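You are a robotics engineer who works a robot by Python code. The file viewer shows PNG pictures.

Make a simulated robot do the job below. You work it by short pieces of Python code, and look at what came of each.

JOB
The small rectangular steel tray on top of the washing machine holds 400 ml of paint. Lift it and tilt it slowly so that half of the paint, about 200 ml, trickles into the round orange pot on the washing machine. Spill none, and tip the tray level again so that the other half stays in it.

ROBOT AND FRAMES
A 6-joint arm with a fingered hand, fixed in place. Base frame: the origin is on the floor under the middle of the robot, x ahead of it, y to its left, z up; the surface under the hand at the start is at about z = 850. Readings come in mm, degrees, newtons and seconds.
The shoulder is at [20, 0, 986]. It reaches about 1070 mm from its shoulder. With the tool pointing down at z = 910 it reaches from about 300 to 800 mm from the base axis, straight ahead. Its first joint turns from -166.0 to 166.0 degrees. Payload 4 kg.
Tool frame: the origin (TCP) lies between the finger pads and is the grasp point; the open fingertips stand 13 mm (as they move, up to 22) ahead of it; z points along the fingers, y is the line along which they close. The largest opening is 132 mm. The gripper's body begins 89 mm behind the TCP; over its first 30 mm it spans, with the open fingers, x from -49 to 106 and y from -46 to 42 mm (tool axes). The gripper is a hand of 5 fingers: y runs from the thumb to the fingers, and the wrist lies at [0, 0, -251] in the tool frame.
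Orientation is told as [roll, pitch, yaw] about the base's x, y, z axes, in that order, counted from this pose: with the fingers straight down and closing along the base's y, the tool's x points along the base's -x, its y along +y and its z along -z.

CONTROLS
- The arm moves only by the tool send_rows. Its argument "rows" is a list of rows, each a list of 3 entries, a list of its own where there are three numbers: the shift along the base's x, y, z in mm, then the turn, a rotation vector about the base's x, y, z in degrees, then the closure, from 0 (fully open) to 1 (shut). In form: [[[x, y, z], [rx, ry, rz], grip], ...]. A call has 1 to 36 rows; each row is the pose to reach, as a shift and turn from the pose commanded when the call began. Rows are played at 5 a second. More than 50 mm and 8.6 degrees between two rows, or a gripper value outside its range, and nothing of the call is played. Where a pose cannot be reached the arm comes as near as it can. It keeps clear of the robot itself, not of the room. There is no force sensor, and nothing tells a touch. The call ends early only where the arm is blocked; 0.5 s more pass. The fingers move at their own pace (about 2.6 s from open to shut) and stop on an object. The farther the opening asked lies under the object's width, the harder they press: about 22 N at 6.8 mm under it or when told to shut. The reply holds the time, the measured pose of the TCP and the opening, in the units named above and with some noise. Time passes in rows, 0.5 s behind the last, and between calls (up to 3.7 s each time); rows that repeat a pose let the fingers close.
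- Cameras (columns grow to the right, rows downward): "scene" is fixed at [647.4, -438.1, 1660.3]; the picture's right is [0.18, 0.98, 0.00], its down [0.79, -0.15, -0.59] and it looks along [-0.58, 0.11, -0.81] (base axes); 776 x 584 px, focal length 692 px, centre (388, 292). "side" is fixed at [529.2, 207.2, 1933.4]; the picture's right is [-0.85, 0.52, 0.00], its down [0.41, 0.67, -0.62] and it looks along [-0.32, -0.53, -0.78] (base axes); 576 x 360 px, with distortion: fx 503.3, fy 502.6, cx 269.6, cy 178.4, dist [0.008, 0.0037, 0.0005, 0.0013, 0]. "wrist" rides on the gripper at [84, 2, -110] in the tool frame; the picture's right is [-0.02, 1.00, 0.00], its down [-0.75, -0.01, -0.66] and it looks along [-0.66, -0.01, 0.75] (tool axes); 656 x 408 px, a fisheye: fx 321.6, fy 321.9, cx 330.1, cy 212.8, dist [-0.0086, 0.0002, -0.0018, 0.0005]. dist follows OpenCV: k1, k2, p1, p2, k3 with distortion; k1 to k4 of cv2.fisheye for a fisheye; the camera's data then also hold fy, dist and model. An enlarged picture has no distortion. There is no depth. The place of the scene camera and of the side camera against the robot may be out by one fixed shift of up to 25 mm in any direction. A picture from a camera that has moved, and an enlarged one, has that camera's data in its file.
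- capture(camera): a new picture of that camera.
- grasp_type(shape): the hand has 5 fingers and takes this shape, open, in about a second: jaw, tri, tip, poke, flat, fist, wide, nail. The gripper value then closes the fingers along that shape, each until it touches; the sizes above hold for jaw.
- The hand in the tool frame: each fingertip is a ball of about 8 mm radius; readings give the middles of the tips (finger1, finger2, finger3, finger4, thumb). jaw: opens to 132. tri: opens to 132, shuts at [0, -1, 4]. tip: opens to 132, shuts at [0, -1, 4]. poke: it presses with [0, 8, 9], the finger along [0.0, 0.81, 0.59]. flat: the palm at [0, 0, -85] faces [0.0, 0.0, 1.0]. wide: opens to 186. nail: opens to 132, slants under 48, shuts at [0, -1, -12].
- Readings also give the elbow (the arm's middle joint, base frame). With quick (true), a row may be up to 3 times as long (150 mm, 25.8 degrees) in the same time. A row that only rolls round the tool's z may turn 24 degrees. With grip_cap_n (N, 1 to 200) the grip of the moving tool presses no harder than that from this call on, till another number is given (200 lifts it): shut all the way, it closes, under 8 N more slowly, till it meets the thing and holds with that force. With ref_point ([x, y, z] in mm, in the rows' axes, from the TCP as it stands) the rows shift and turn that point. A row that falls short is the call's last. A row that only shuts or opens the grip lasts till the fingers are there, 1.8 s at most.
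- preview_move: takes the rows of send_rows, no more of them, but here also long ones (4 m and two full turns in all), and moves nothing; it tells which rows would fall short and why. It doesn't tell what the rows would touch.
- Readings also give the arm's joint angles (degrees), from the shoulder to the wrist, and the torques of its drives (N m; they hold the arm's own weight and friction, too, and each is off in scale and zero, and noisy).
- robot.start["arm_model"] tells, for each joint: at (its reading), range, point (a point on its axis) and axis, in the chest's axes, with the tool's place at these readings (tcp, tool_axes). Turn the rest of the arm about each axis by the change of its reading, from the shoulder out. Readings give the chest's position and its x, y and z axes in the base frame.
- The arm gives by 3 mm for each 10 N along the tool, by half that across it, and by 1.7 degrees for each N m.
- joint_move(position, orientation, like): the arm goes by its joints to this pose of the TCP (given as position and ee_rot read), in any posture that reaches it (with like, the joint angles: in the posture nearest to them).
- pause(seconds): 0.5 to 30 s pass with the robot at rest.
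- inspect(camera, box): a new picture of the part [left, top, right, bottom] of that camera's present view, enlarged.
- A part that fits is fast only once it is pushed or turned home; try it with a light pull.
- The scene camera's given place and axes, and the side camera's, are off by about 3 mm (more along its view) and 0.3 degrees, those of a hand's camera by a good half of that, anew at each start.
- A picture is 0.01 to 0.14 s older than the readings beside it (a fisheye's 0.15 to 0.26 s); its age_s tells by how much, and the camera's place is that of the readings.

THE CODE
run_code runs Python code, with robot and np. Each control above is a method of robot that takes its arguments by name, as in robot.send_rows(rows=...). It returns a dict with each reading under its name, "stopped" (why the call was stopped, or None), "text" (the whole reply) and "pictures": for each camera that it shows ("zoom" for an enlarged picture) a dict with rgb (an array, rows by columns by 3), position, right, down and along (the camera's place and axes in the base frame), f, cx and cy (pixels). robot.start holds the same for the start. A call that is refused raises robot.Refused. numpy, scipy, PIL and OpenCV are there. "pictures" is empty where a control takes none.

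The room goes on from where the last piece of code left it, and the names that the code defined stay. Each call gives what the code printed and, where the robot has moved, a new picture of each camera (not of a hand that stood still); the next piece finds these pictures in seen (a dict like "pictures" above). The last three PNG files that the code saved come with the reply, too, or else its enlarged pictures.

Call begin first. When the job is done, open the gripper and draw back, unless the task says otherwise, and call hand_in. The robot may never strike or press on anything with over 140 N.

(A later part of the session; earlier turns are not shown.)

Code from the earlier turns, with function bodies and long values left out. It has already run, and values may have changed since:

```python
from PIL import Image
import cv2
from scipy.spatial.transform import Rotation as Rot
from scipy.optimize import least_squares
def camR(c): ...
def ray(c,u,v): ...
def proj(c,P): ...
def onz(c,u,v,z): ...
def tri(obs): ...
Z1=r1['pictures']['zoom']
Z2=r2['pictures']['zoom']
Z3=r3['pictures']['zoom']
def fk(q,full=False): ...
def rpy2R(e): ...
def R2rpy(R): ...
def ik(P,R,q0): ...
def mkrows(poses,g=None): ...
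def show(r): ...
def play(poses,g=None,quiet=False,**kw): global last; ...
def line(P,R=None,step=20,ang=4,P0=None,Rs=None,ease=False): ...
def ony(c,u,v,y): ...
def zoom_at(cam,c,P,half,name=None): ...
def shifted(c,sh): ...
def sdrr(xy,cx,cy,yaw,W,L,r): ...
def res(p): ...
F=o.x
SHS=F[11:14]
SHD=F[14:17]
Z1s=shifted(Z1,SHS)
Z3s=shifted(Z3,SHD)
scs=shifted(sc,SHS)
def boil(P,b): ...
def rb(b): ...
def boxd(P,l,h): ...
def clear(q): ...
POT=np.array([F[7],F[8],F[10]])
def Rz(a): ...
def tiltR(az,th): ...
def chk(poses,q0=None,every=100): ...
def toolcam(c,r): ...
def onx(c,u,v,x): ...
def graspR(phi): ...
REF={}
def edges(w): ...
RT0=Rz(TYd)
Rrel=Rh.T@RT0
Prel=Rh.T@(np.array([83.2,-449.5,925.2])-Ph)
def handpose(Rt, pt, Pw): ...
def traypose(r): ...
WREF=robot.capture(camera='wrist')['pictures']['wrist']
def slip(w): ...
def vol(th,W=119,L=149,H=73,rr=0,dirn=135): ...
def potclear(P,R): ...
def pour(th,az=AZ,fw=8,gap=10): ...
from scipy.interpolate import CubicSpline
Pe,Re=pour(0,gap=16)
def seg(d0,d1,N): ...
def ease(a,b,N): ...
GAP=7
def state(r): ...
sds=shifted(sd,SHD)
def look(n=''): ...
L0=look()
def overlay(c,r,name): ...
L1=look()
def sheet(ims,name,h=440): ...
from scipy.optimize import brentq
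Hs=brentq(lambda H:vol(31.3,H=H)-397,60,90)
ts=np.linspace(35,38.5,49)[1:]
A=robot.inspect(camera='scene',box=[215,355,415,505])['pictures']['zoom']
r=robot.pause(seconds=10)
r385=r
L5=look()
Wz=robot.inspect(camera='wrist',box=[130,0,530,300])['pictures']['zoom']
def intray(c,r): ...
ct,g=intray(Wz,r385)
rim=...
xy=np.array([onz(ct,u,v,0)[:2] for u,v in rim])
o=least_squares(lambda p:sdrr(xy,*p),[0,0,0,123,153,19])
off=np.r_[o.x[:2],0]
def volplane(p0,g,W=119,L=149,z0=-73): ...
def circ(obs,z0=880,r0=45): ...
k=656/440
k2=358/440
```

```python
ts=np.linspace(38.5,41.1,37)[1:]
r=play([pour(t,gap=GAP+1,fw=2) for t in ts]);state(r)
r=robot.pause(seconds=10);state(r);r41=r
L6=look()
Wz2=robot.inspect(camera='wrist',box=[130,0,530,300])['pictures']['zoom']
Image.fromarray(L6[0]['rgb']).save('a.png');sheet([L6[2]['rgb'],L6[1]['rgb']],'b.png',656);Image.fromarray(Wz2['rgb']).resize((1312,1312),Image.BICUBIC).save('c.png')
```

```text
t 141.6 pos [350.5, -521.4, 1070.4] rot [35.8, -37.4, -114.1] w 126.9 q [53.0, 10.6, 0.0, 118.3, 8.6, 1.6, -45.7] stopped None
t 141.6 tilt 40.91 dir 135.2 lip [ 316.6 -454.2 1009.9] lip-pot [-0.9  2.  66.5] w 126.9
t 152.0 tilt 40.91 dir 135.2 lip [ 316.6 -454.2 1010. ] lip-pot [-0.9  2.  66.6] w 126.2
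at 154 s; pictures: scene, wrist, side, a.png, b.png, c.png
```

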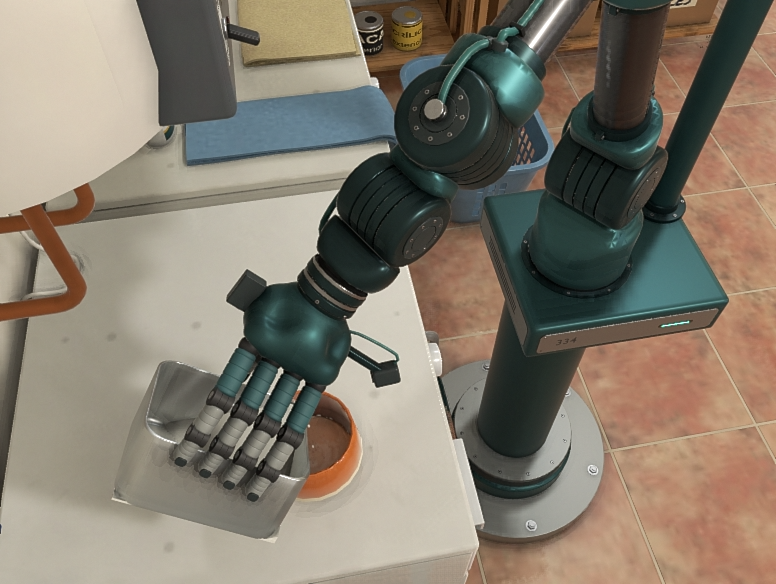

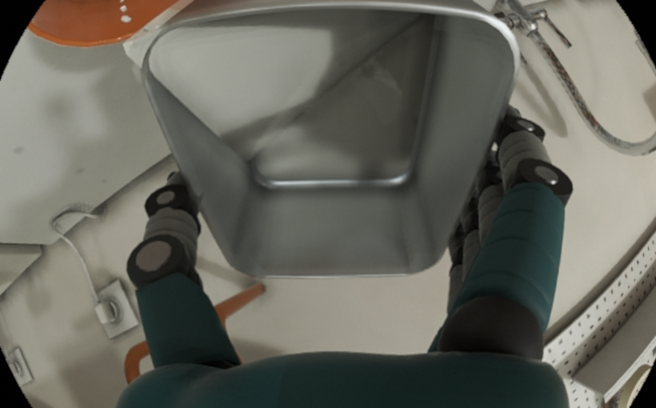

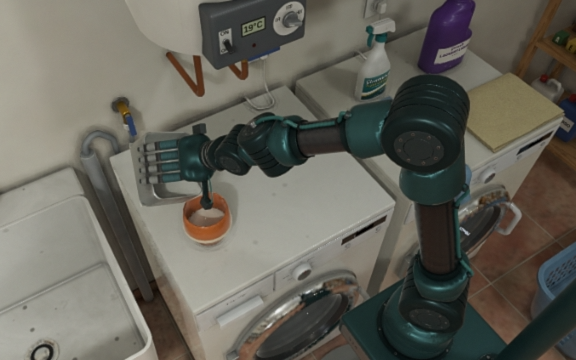

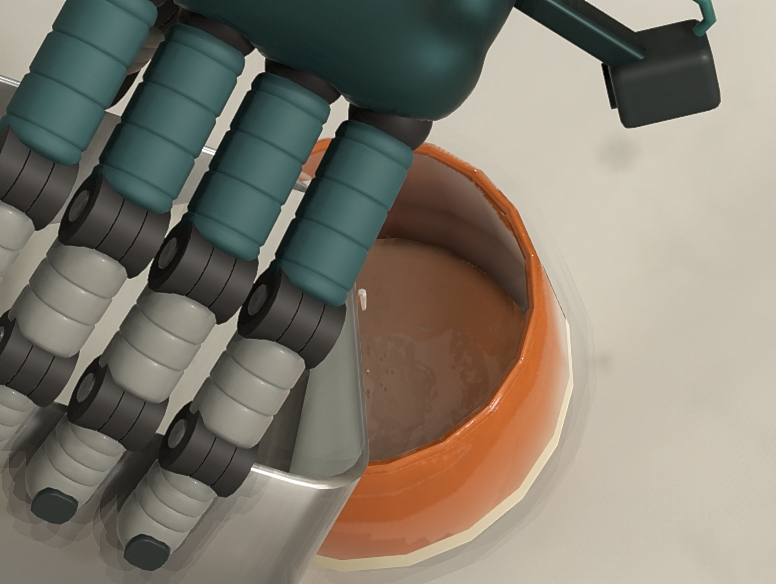

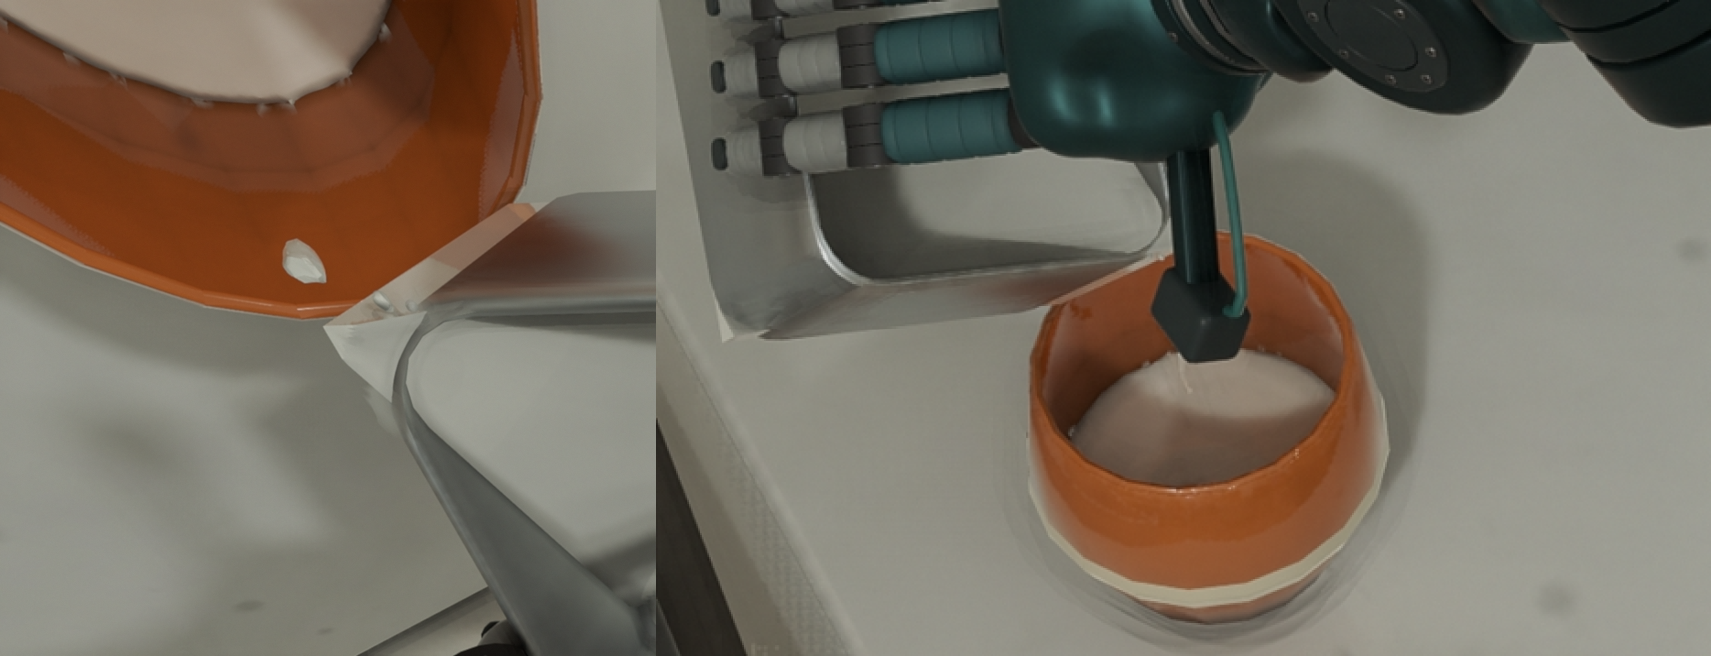

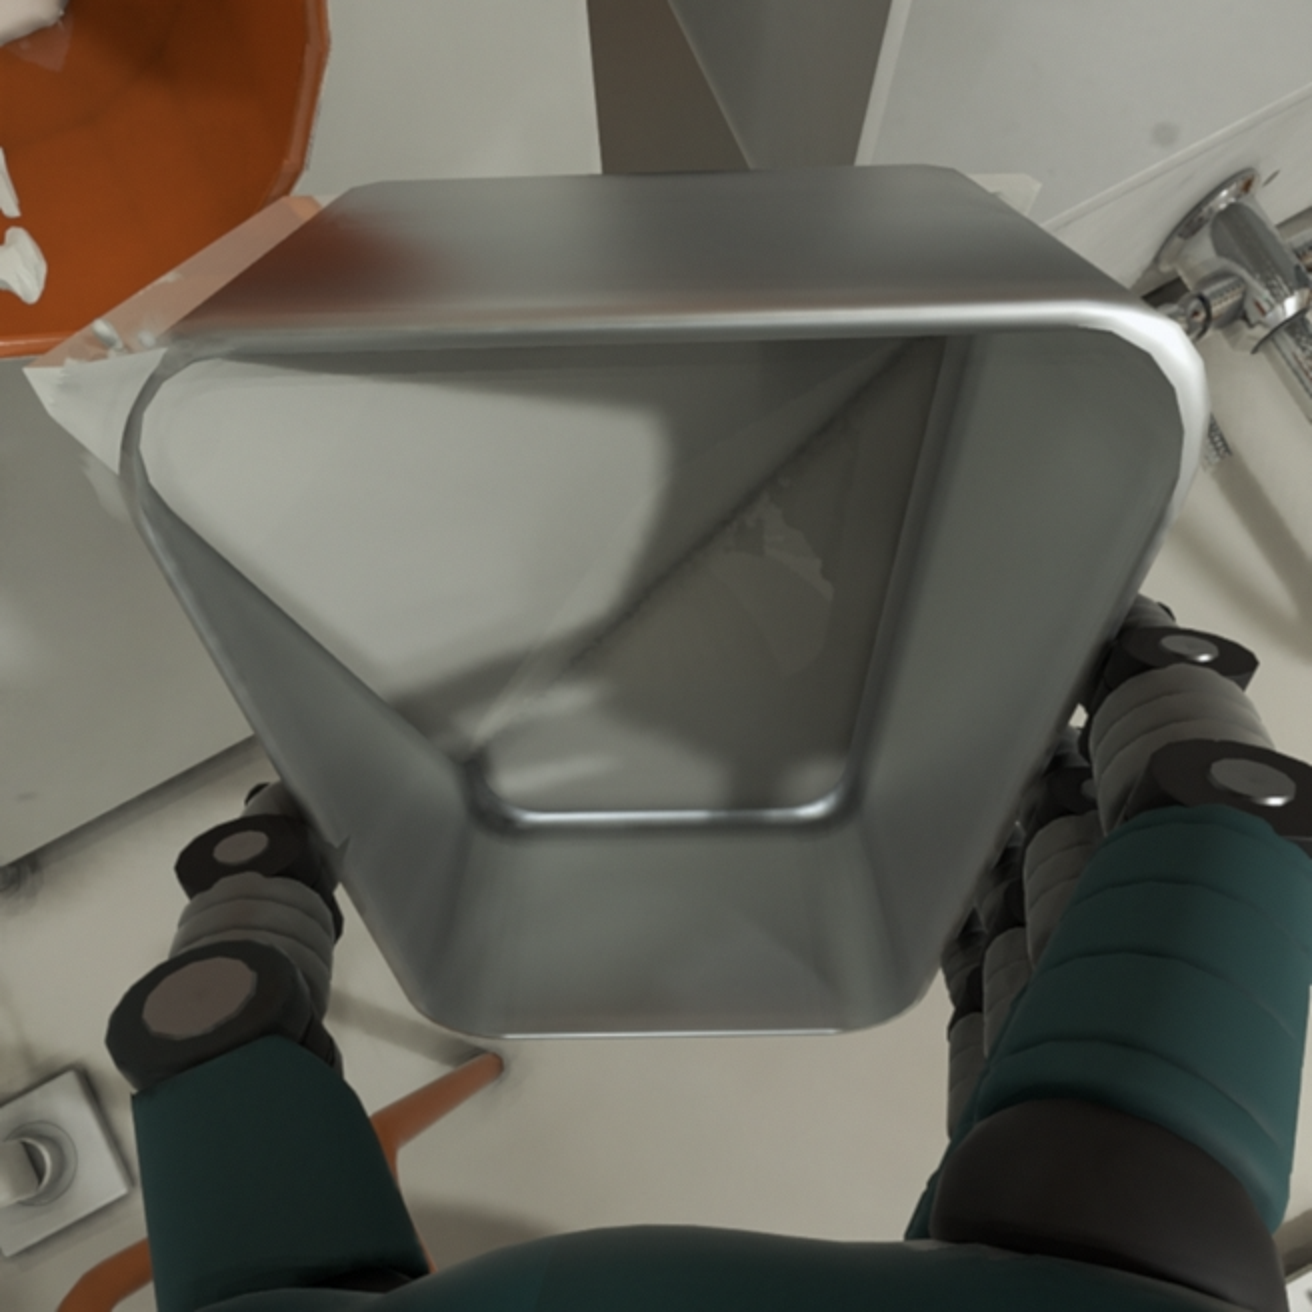

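```python
r=play([pour(t,gap=GAP+1,fw=2+8*(41.1-t)/16.1) for t in ease(41.1,25,20)]);r=robot.pause(seconds=5);state(r)
A=robot.inspect(camera='wrist',box=[60,0,260,140])['pictures']['zoom']
b=[pour(t,gap=GAP+1+5*(25-t)/25,fw=10) for t in ease(25,0,30)]
chk(b);print(min(potclear(*p) for p in b))
r=play(b);r=robot.pause(seconds=4);state(r);rl=r
M=robot.inspect(camera='wrist',box=[210,170,450,300])['pictures']['zoom']
S=robot.inspect(camera='side',box=[140,160,268,250])['pictures']['zoom']
sheet([REF['lvl400']['rgb'],M['rgb']],'a.png',656);sheet([A['rgb'],S['rgb']],'b.png',656)
k=358/656
print('level',circ([(shifted(L6[0],SHS),[(385,238),(420,242),(460,258),(495,281),(522,308)]),(shifted(L6[1],SHD),[((u-656)*k,v*k) for u,v in[(1073,432),(1100,393),(1140,367),(1250,351),(1295,365),(1332,390)]]),(L6[2],[(30,22),(90,62),(160,91),(230,103),(290,100),(345,77),(380,35)])]))
```

```text
t 163.1 pos [353.9, -526.5, 1059.3] rot [20.0, -28.7, -105.3] w 126.5 q [52.9, 15.1, 0.0, 105.8, 9.5, 25.3, -49.4] stopped None
t 168.5 tilt 25.10 dir 135.0 lip [ 312.4 -447.2 1020.4] lip-pot [-5.   9.  77.1] w 126.8
0 [ 353.9 -526.3 1058.9] [ 52.9  15.2   0.  105.6   9.5  25.5 -49.5] err 0.0 clear 105
29 [ 358.5 -532.5 1029.1] [ 51.9  27.9   0.   83.8  16.7  58.9 -58.8] err 0.0 clear 87
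min clear 87
13.001041425517712
t 174.7 pos [358.8, -532.0, 1029.6] rot [0.2, -12.1, -98.1] w 126.9 q [51.9, 27.7, 0.0, 84.1, 16.6, 58.5, -58.7] stopped None
t 179.1 tilt 0.28 dir 134.3 lip [ 311.5 -447.9 1031.6] lip-pot [-6.   8.3 88.3] w 126.9
level (array([877.1,  51.3]), np.float64(0.7378679524540277))
at 179 s; pictures: scene, wrist, side, a.png, b.png
```

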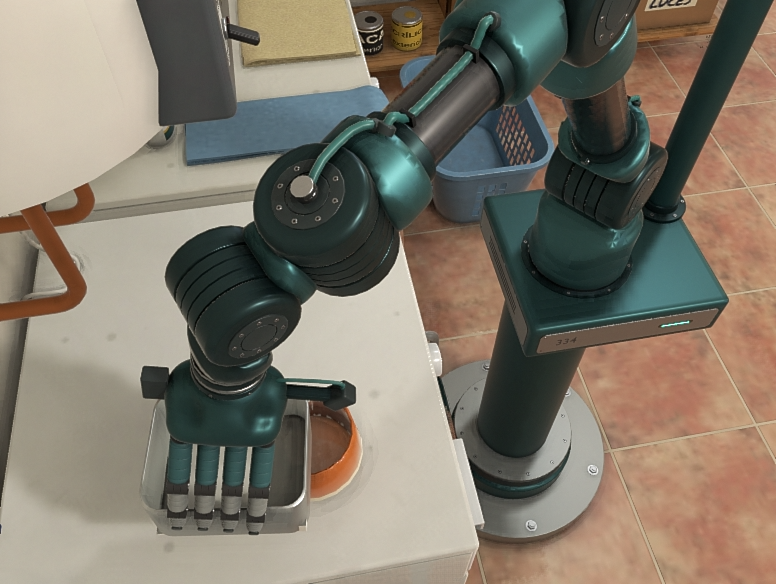

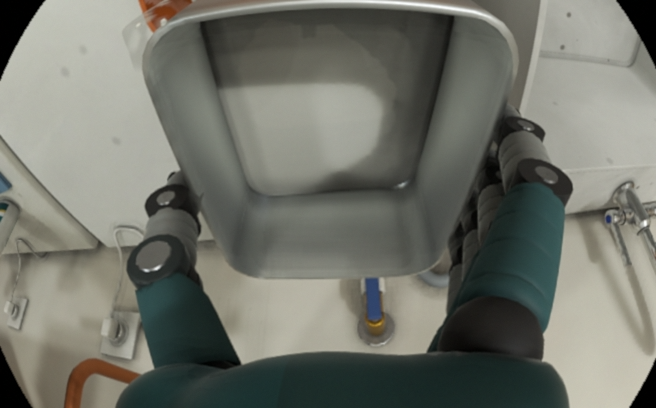

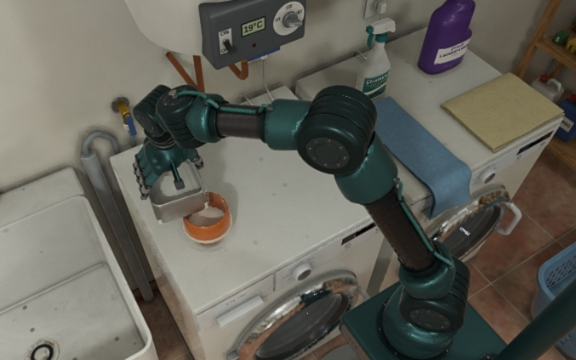

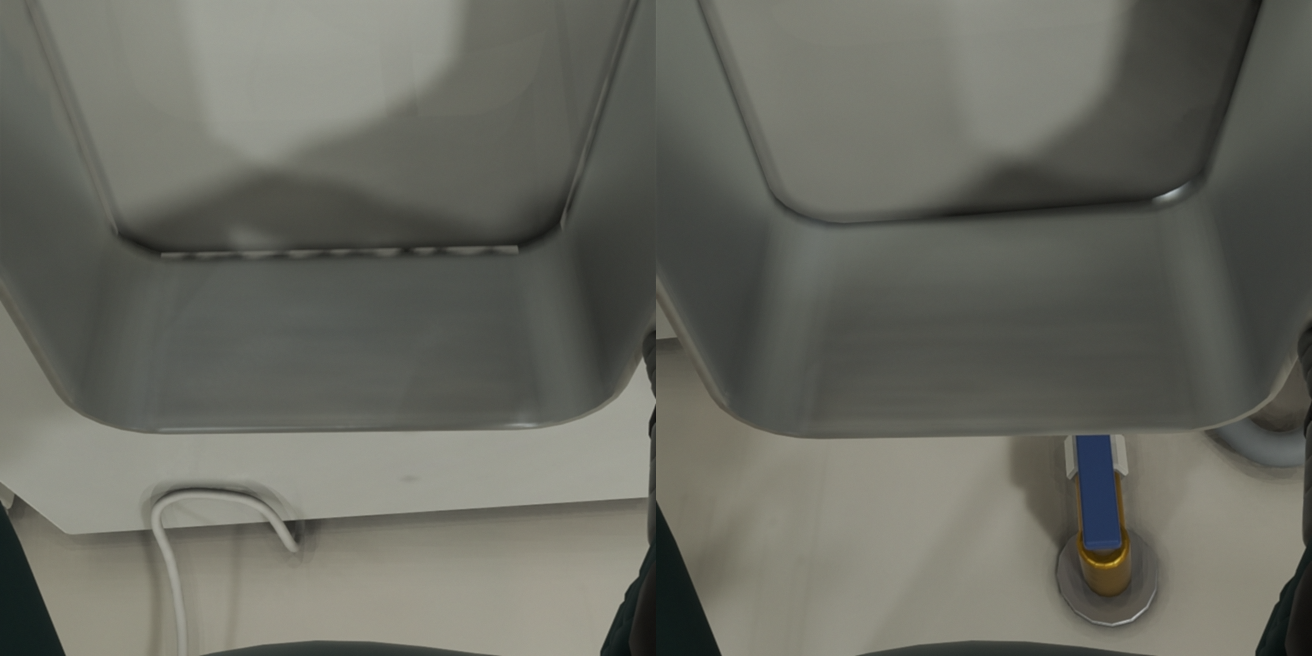

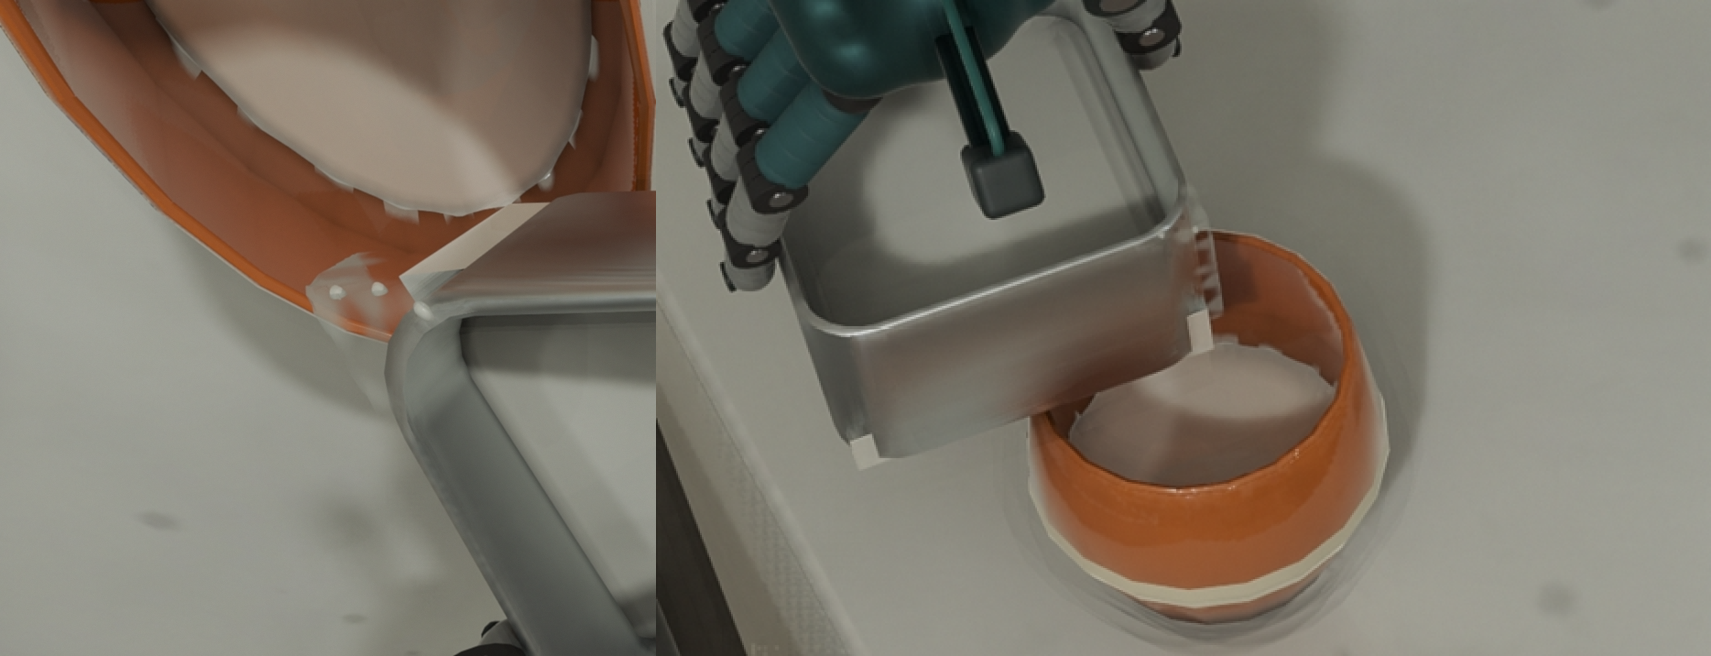

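```python
r=robot.pause(seconds=3);Pt,Rt=traypose(r)
CZ={}
for nm,cam,c,pt in [('s+-','scene',scs,[59.5,-74.5,-65]),('s++','scene',scs,[59.5,74.5,-65]),('d++','side',sds,[59.5,74.5,-65]),('d-+','side',sds,[-59.5,74.5,-65])]:
    u,v=proj(c,Pt+Rt@np.array(pt))[0];hw,hh=(64,48) if cam=='scene' else (48,30)
    box=[int(u-hw),int(v-hh),int(u+hw),int(v+hh)]
    if box[3]>c['rgb'].shape[0]: dd=box[3]-c['rgb'].shape[0];box[1]-=dd;box[3]-=dd
    z=shifted(robot.inspect(camera=cam,box=box)['pictures']['zoom'],SHS if cam=='scene' else SHD)
    uu,vv=proj(z,Pt+Rt@np.array(pt))[0];x0,y0=int(uu-50),int(vv-50)
    CZ[nm]=(z,x0,y0,np.array(pt));print(nm,x0,y0,proj(z,[Pt+Rt@np.array([pt[0],pt[1],-73]),Pt+Rt@np.array([pt[0],pt[1],-63])])-[x0,y0])
Image.fromarray(np.hstack([cv2.resize(z['rgb'][y0:y0+100,x0:x0+100],(400,400),interpolation=cv2.INTER_CUBIC) for z,x0,y0,_ in CZ.values()])).save('a.png')
Image.fromarray(np.hstack([cv2.resize(z['rgb'][y0:y0+100,x0:x0+100],(400,400),interpolation=cv2.INTER_CUBIC) for z,x0,y0 in [(Z1,95,475),(Z1,550,460),(Z3,295,195),(Z3,405,157)]])).save('b.png')
for z,x0,y0,pt in [(Z1s,95,475,[59.5,-74.5]),(Z1s,550,460,[59.5,74.5]),(Z3s,295,195,[59.5,74.5]),(Z3s,405,157,[-59.5,74.5])]:
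    print(proj(z,[np.array([F[0],F[1],925.2])+RT0@np.array([*pt,zz]) for zz in(-73,-63)])-[x0,y0])
```

```text
s+- 340 246 [[63.1 66. ]
 [47.2 46.7]]
s++ 338 245 [[55.1 66.3]
 [49.7 46.7]]
d++ 242 131 [[53.7 61.6]
 [49.3 47.3]]
d-+ 242 134 [[52.1 61.9]
 [49.8 47.3]]
[[49.4 66.7]
 [44.1 50. ]]
[[60.1 66. ]
 [58.8 49.2]]
[[46.1 58.1]
 [46.2 52.1]]
[[49.9 55.3]
 [50.7 49.2]]
at 182 s; pictures: scene, wrist, side, a.png, b.png
```

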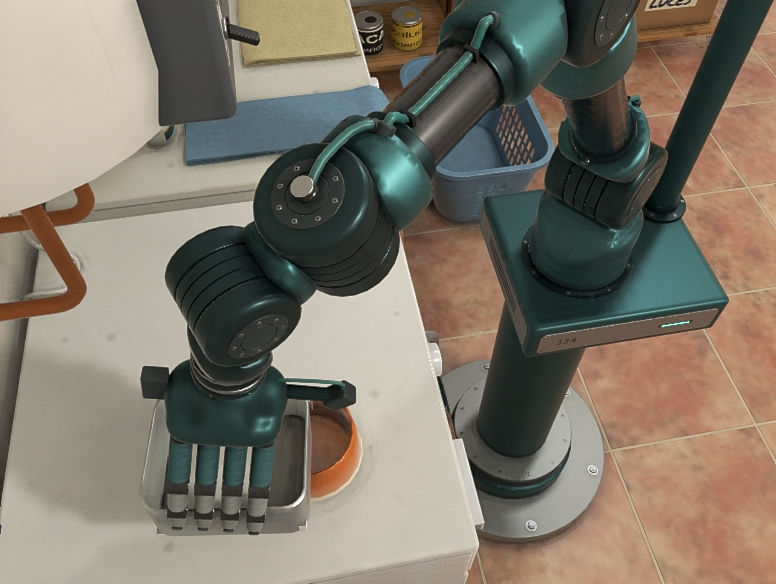

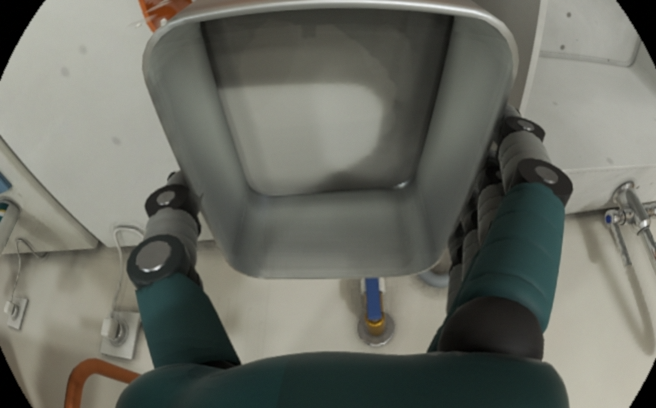

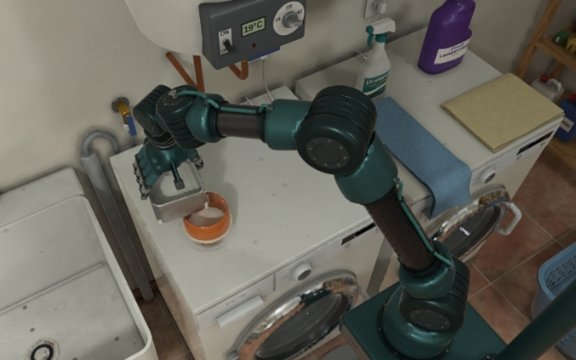

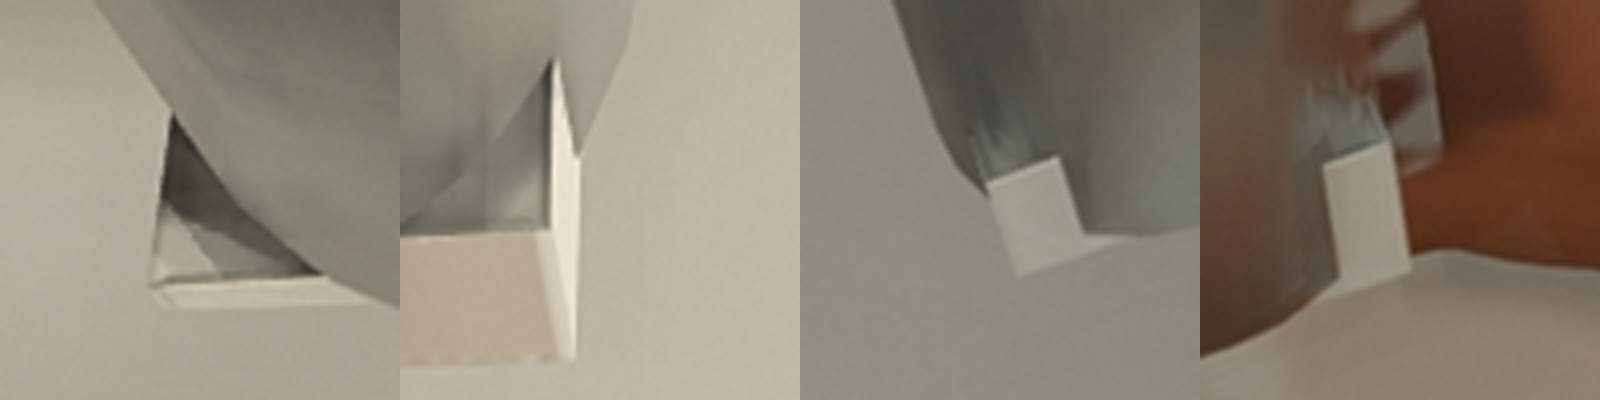

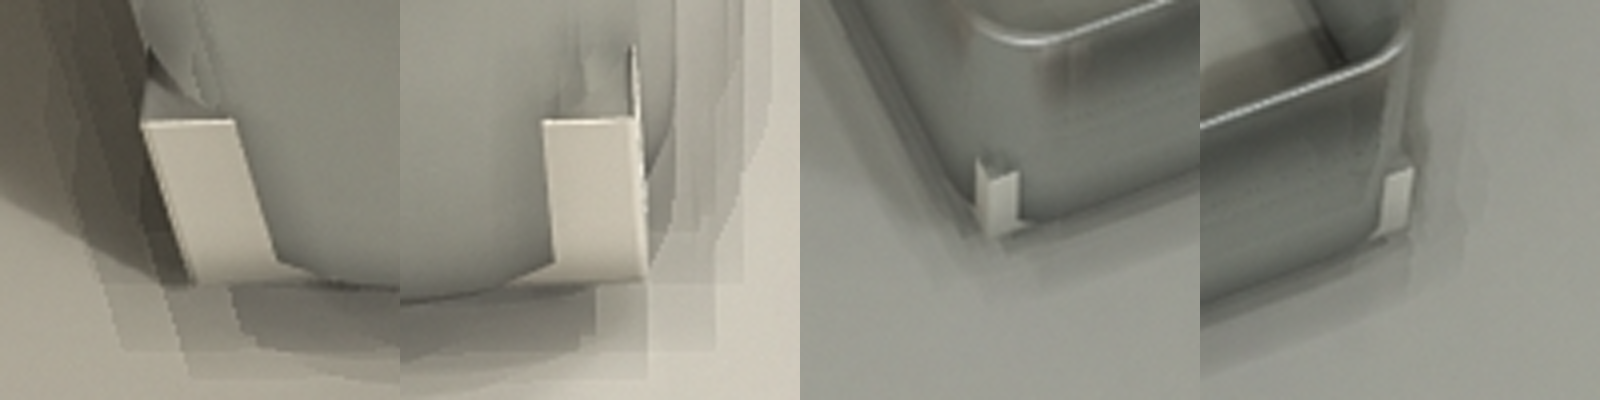

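```python
wn=robot.capture(camera='wrist')['pictures']['wrist']
Image.fromarray(np.dstack([WREF['rgb'][...,1],wn['rgb'][...,1],wn['rgb'][...,1]])).resize((1312,816),Image.BICUBIC).save('cmp.png')
Wz3=robot.inspect(camera='wrist',box=[130,0,530,300])['pictures']['zoom']
Image.fromarray(Wz3['rgb']).resize((1312,1312),Image.BICUBIC).save('c.png')
S2=robot.inspect(camera='scene',box=[125,385,345,550])['pictures']['zoom'];Image.fromarray(S2['rgb']).save('d.png')
```

```text
at 182 s; pictures: cmp.png, c.png, d.png
```

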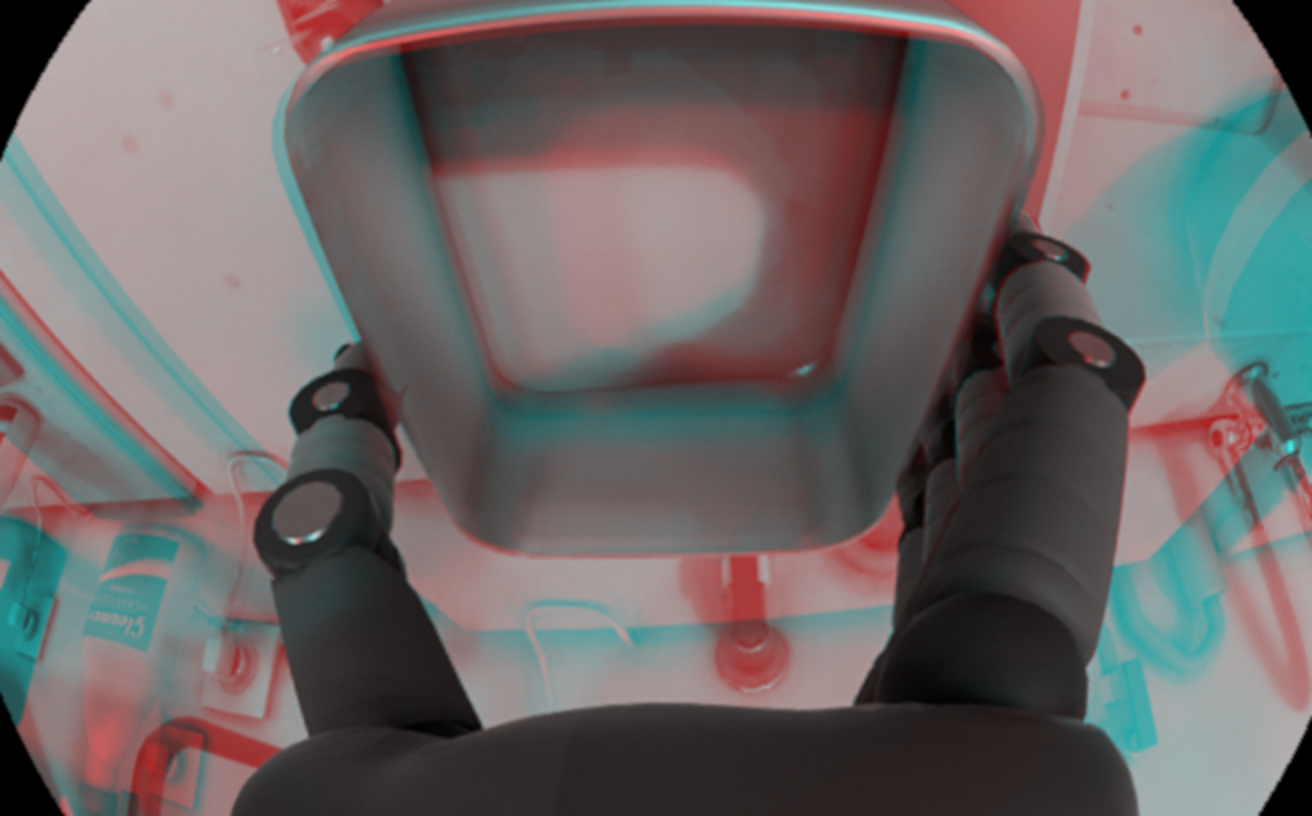

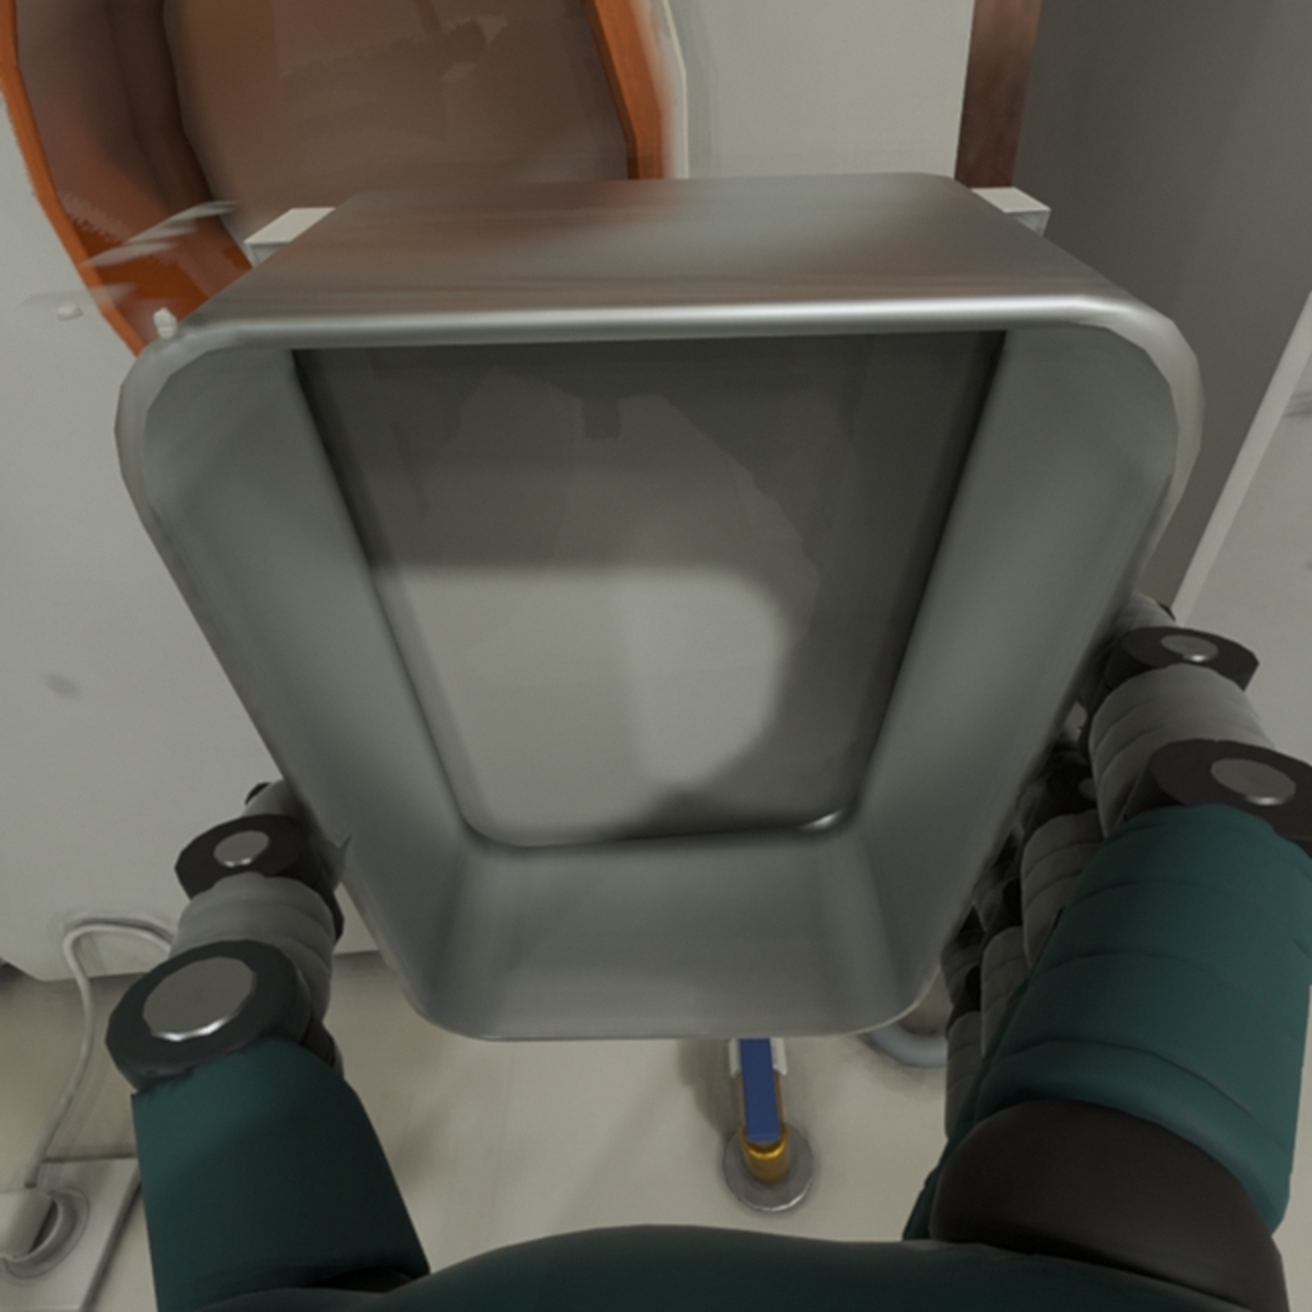

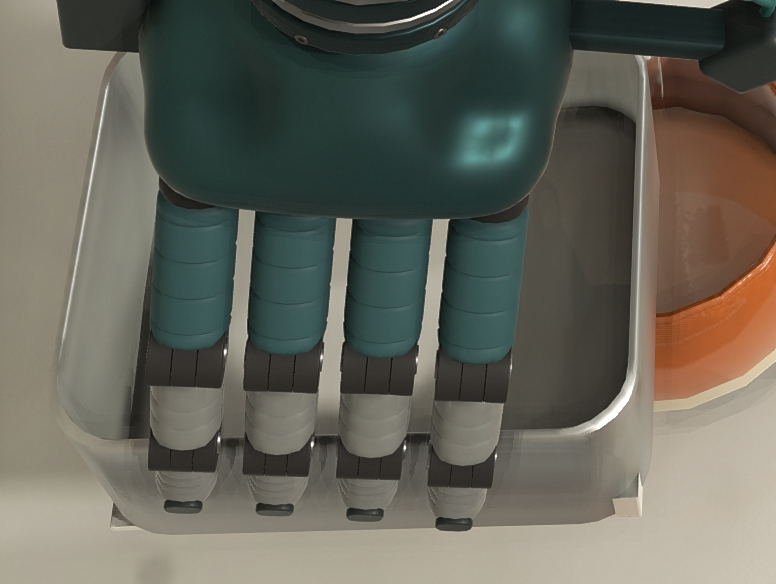

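```python
ct,g=intray(Wz3,r)
rim=np.array([(400,326),(700,316),(1050,306),(1130,320),(1182,372),(1184,470),(1080,700),(935,975),(850,1034),(680,1036),(490,1037),(420,1002),(280,782),(135,500),(130,425),(178,357)])/2
def movecam(c,p):
    R=Rot.from_rotvec(np.radians(p[3:6])).as_matrix();d=dict(c);d['position']=R.T@(c['position']-p[:3])
    for k in('right','down','along'): d[k]=R.T@c[k]
    return d
def f(p):
    c=movecam(ct,p);xy=np.array([onz(c,u,v,0)[:2] for u,v in rim]);return sdrr(xy,0,0,0,123,152.5,19.5)
o=least_squares(f,np.zeros(6),loss='soft_l1');print(o.x,o.fun);c2=movecam(ct,o.x)
E=[onx(c2,u/2,v/2,-60.5) for u,v in[(293,355),(330,465),(372,570),(415,690),(460,810)]]+[onx(c2,u/2,v/2,60.5) for u,v in[(1005,335),(965,450),(925,570),(890,690),(862,790)]]+[ony(c2,u/2,v/2,-75.2) for u,v in[(530,846),(650,840),(780,830)]]
print(np.array(E))
cor=np.array([[59.5,-74.5,3.2],[59.5,74.5,16.5],[-59.5,74.5,22.1]])
for nm,(u,v),pt in [('-+ top',(247,244),(-59.5,74.5)),('++ top',(1049,210),(59.5,74.5)),('-+ bot',(291,209),(-59.5,74.5)),('++ bot',(1015,188),(59.5,74.5))]:
    print(nm,onx(c2,u/2,v/2,pt[0]))
# reference at 400 ml
cr,g=intray(REF['lvl400'],REF['r400'])
print('400 ml far wall',[ony(cr,u,v,-75.2) for u,v in[(200,256),(330,254),(480,251)]],'rim',ony(cr,330,430,-76.2))
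```

```text
[-0.7  0.6 -1.1 -1.9 -0.5  0.8] [ 0.6  0.4  0.1 -0.2 -0.2 -0.2  0.8 -0.7  0.2 -0.1  0.1 -0.9  1.8 -0.2
 -0.4 -0.3]
[[-60.5  59.9 -56.6]
 [-60.5  42.9 -55.9]
 [-60.5  21.4 -58.2]
 [-60.5  -9.3 -58.9]
 [-60.5 -53.  -61.2]
 [ 60.5  56.8 -64.3]
 [ 60.5  36.9 -68.5]
 [ 60.5   9.7 -73.4]
 [ 60.5 -25.6 -76.1]
 [ 60.5 -64.7 -78.3]
 [-44.4 -75.2 -66.7]
 [ -6.2 -75.2 -68.3]
 [ 35.3 -75.2 -71.6]]
-+ top [-59.5  74.9 -51.9]
++ top [ 59.5  73.9 -57.9]
-+ bot [-59.5  75.5 -73.2]
++ bot [ 59.5  73.9 -75. ]
400 ml far wall [array([-39.1, -75.2, -53.4]), array([ -2.5, -75.2, -53.3]), array([ 39.4, -75.2, -53.4])] rim [ -2.9 -76.2  -0.2]
at 182 s; pictures: none, as the robot has not moved
```

```python
Prel=Prel+Rrel@np.array([-0.5,0.3,-0.8]);Rrel=Rrel@Rot.from_rotvec(np.radians([-1.7,-0.3,0])).as_matrix()
HOME=np.array([82.,-449.4,925.2])
Ph2,Rl2=handpose(RT0,np.zeros(3),HOME);print(Ph2,R2rpy(Rl2))
r=robot.pause(seconds=6)
a=line(Pe+[0,0,3],Rl2,step=2,ang=.5,ease=True)
wp2=np.array([Pe+[0,0,3],[365,-460,1036],[300,-400,1036],[200,-385,1035],[120,-400,1020],Ph2+[5,10,55],Ph2+[0,0,12]])
d2=np.r_[0,np.cumsum(np.linalg.norm(np.diff(wp2,axis=0),axis=1))];cs2=CubicSpline(d2,wp2,bc_type='natural')
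def seg2(d0,d1,N): return [(cs2(d0+(d1-d0)*(.5-.5*np.cos(np.pi*(i+1)/N))),Rl2) for i in range(N)]
b=seg2(0,d2[3],36);c=seg2(d2[3],d2[-1],36)
chk(a+b+c);print(min(potclear(*p) for p in a+b+c))
play(a);play(b);r=play(c);r=robot.pause(seconds=1);print(traypose(r),r['fingertips'],r['joint torques'])
zs=robot.inspect(camera='scene',box=[210,220,390,355])['pictures']['zoom']
P2=robot.inspect(camera='scene',box=[225,375,405,510])['pictures']['zoom']
P3=robot.inspect(camera='side',box=[158,186,254,246])['pictures']['zoom']
```

```text
[  80.9 -451.2  923.1] [ -0.3 -10.2 -98.1]
0 [ 358.6 -532.6 1029.5] [ 52.   28.    0.   83.7  16.7  59.1 -58.8] err 0.0 clear 86
77 [  80.9 -451.2  935.1] [ 79.6  13.2   0.  124.5   4.2  32.7 -74. ] err 0.0 clear 117
min clear 83
10.560427438838502
t 189.5 pos [358.1, -534.9, 1035.3] rot [-0.1, -10.2, -98.0] w 126.5 q [52.6, 28.6, 0.0, 81.3, 15.9, 62.1, -59.1] stopped None
t 197.1 pos [199.3, -385.0, 1035.2] rot [-0.1, -10.2, -98.0] w 126.5 q [59.2, 3.2, 0.0, 118.9, 10.0, 49.6, -59.3] stopped None
t 204.4 pos [81.3, -450.6, 935.8] rot [-0.1, -10.2, -98.0] w 126.5 q [79.8, 13.1, 0.0, 124.6, 3.9, 32.6, -74.2] stopped None
(array([  82.3, -448.7,  937.9]), array([[ 1. ,  0.1, -0. ],
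       [-0.1,  1. ,  0. ],
       [ 0. , -0. ,  1. ]])) [[35.4, 74.6, 4.4], [11.8, 71.4, 5.6], [-11.9, 70.5, 5.5], [-35.2, 71.8, 5.8], [0.1, -68.4, 5.1]] [-1.42, -17.81, -0.38, -8.65, 0.29, -0.51, 0.12]
at 205 s; pictures: scene, wrist, side, 158_zoom.png, 159_zoom.png, 160_zoom.png
```

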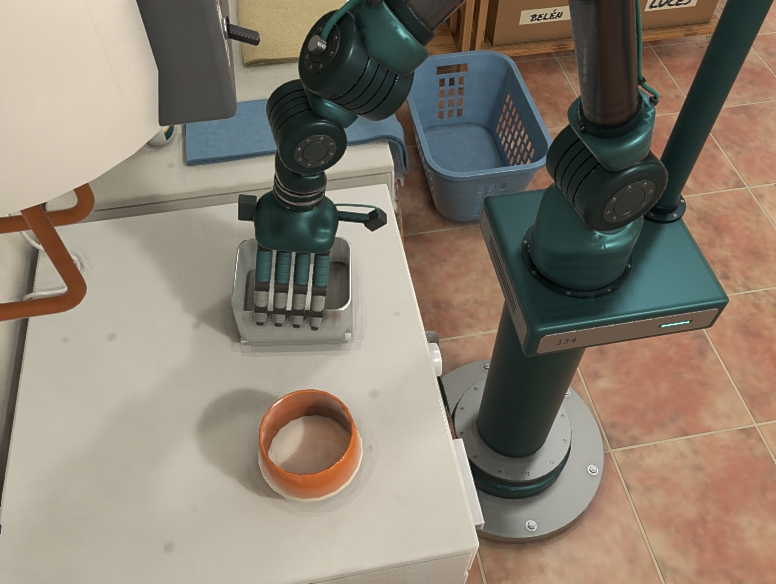

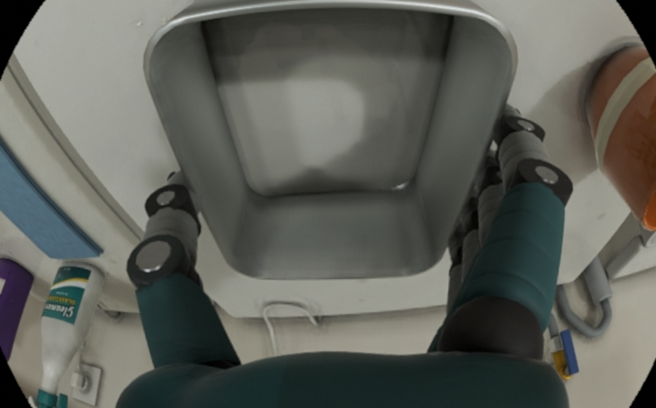

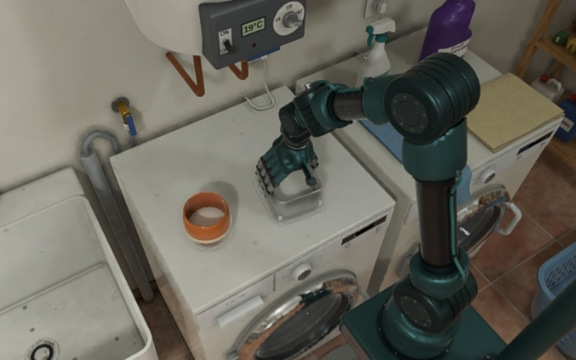

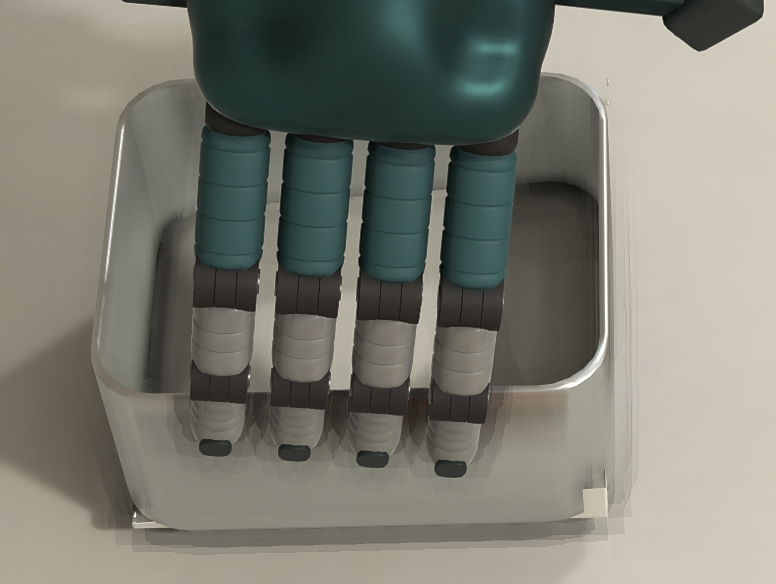

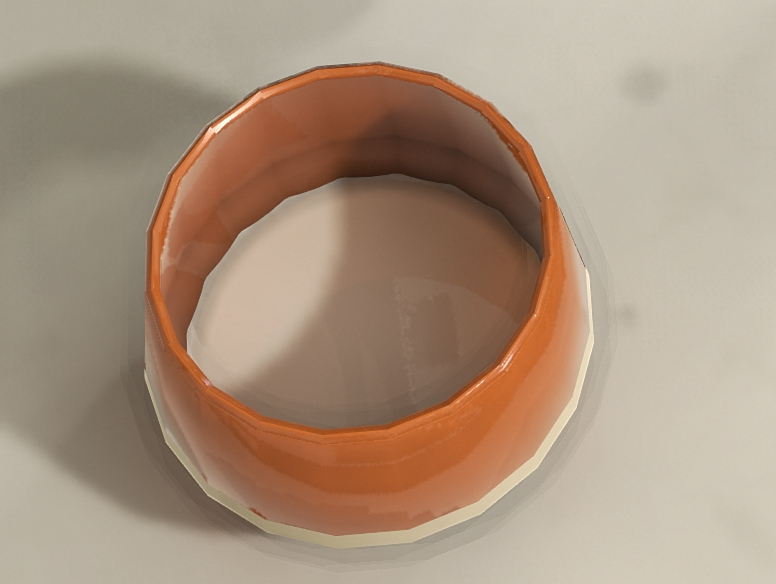

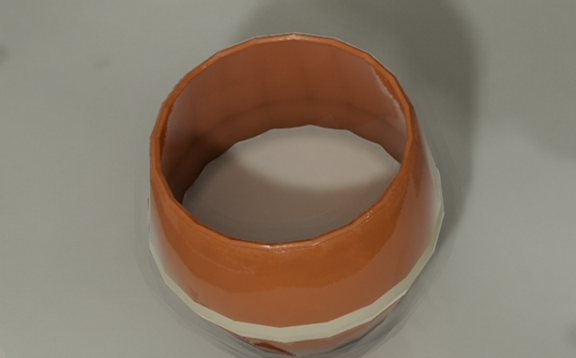

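```python
(zl,rl_),sdv=circ([(shifted(P2,SHS),[(188,340),(204,287),(243,230),(288,197),(342,178),(400,174),(450,186),(498,212),(535,253)]),(shifted(P3,SHD),[(184,196),(207,166),(238,143),(275,130),(310,126),(347,131),(378,145),(400,163)])])
print('level',zl,rl_,sdv)
for z0,r0 in((849.3,39.8),(852,39)): print('pot ml',np.pi*(zl-z0)*(r0*r0+r0*rl_+rl_*rl_)/3e3)
for dz in (4,1,-1.5,-3):
    play(line(Ph2+[0,0,dz],Rl2,step=1),quiet=True);r=robot.pause(seconds=.5)
    print(dz,r['position'],r['ee_rot'],r['grip_width'],r['joint torques'])
zs=robot.inspect(camera='scene',box=[210,220,390,355])['pictures']['zoom']
```

```text
level 879.475290757514 51.86556778343913 0.27298429567352567
pot ml 200.28789550899342
pot ml 179.35908516515178
4 [81.9, -451.9, 926.9] [-0.1, -10.2, -98.0] 126.4 [-1.32, -18.86, -0.33, -8.44, 0.34, -0.54, 0.12]
1 [82.5, -451.0, 924.2] [-0.1, -10.1, -98.0] 126.3 [-1.22, -17.91, -0.52, -8.45, 0.38, -0.55, 0.09]
-1.5 [80.9, -451.2, 924.2] [0.0, -10.3, -98.0] 126.3 [-1.3, -15.5, -0.49, -6.49, 0.26, -0.21, 0.1]
-3 [81.0, -451.2, 924.0] [0.0, -10.3, -98.0] 126.5 [-1.34, -14.55, -0.42, -5.79, 0.26, -0.2, 0.08]
at 212 s; pictures: scene, wrist, side, 170_zoom.png
```

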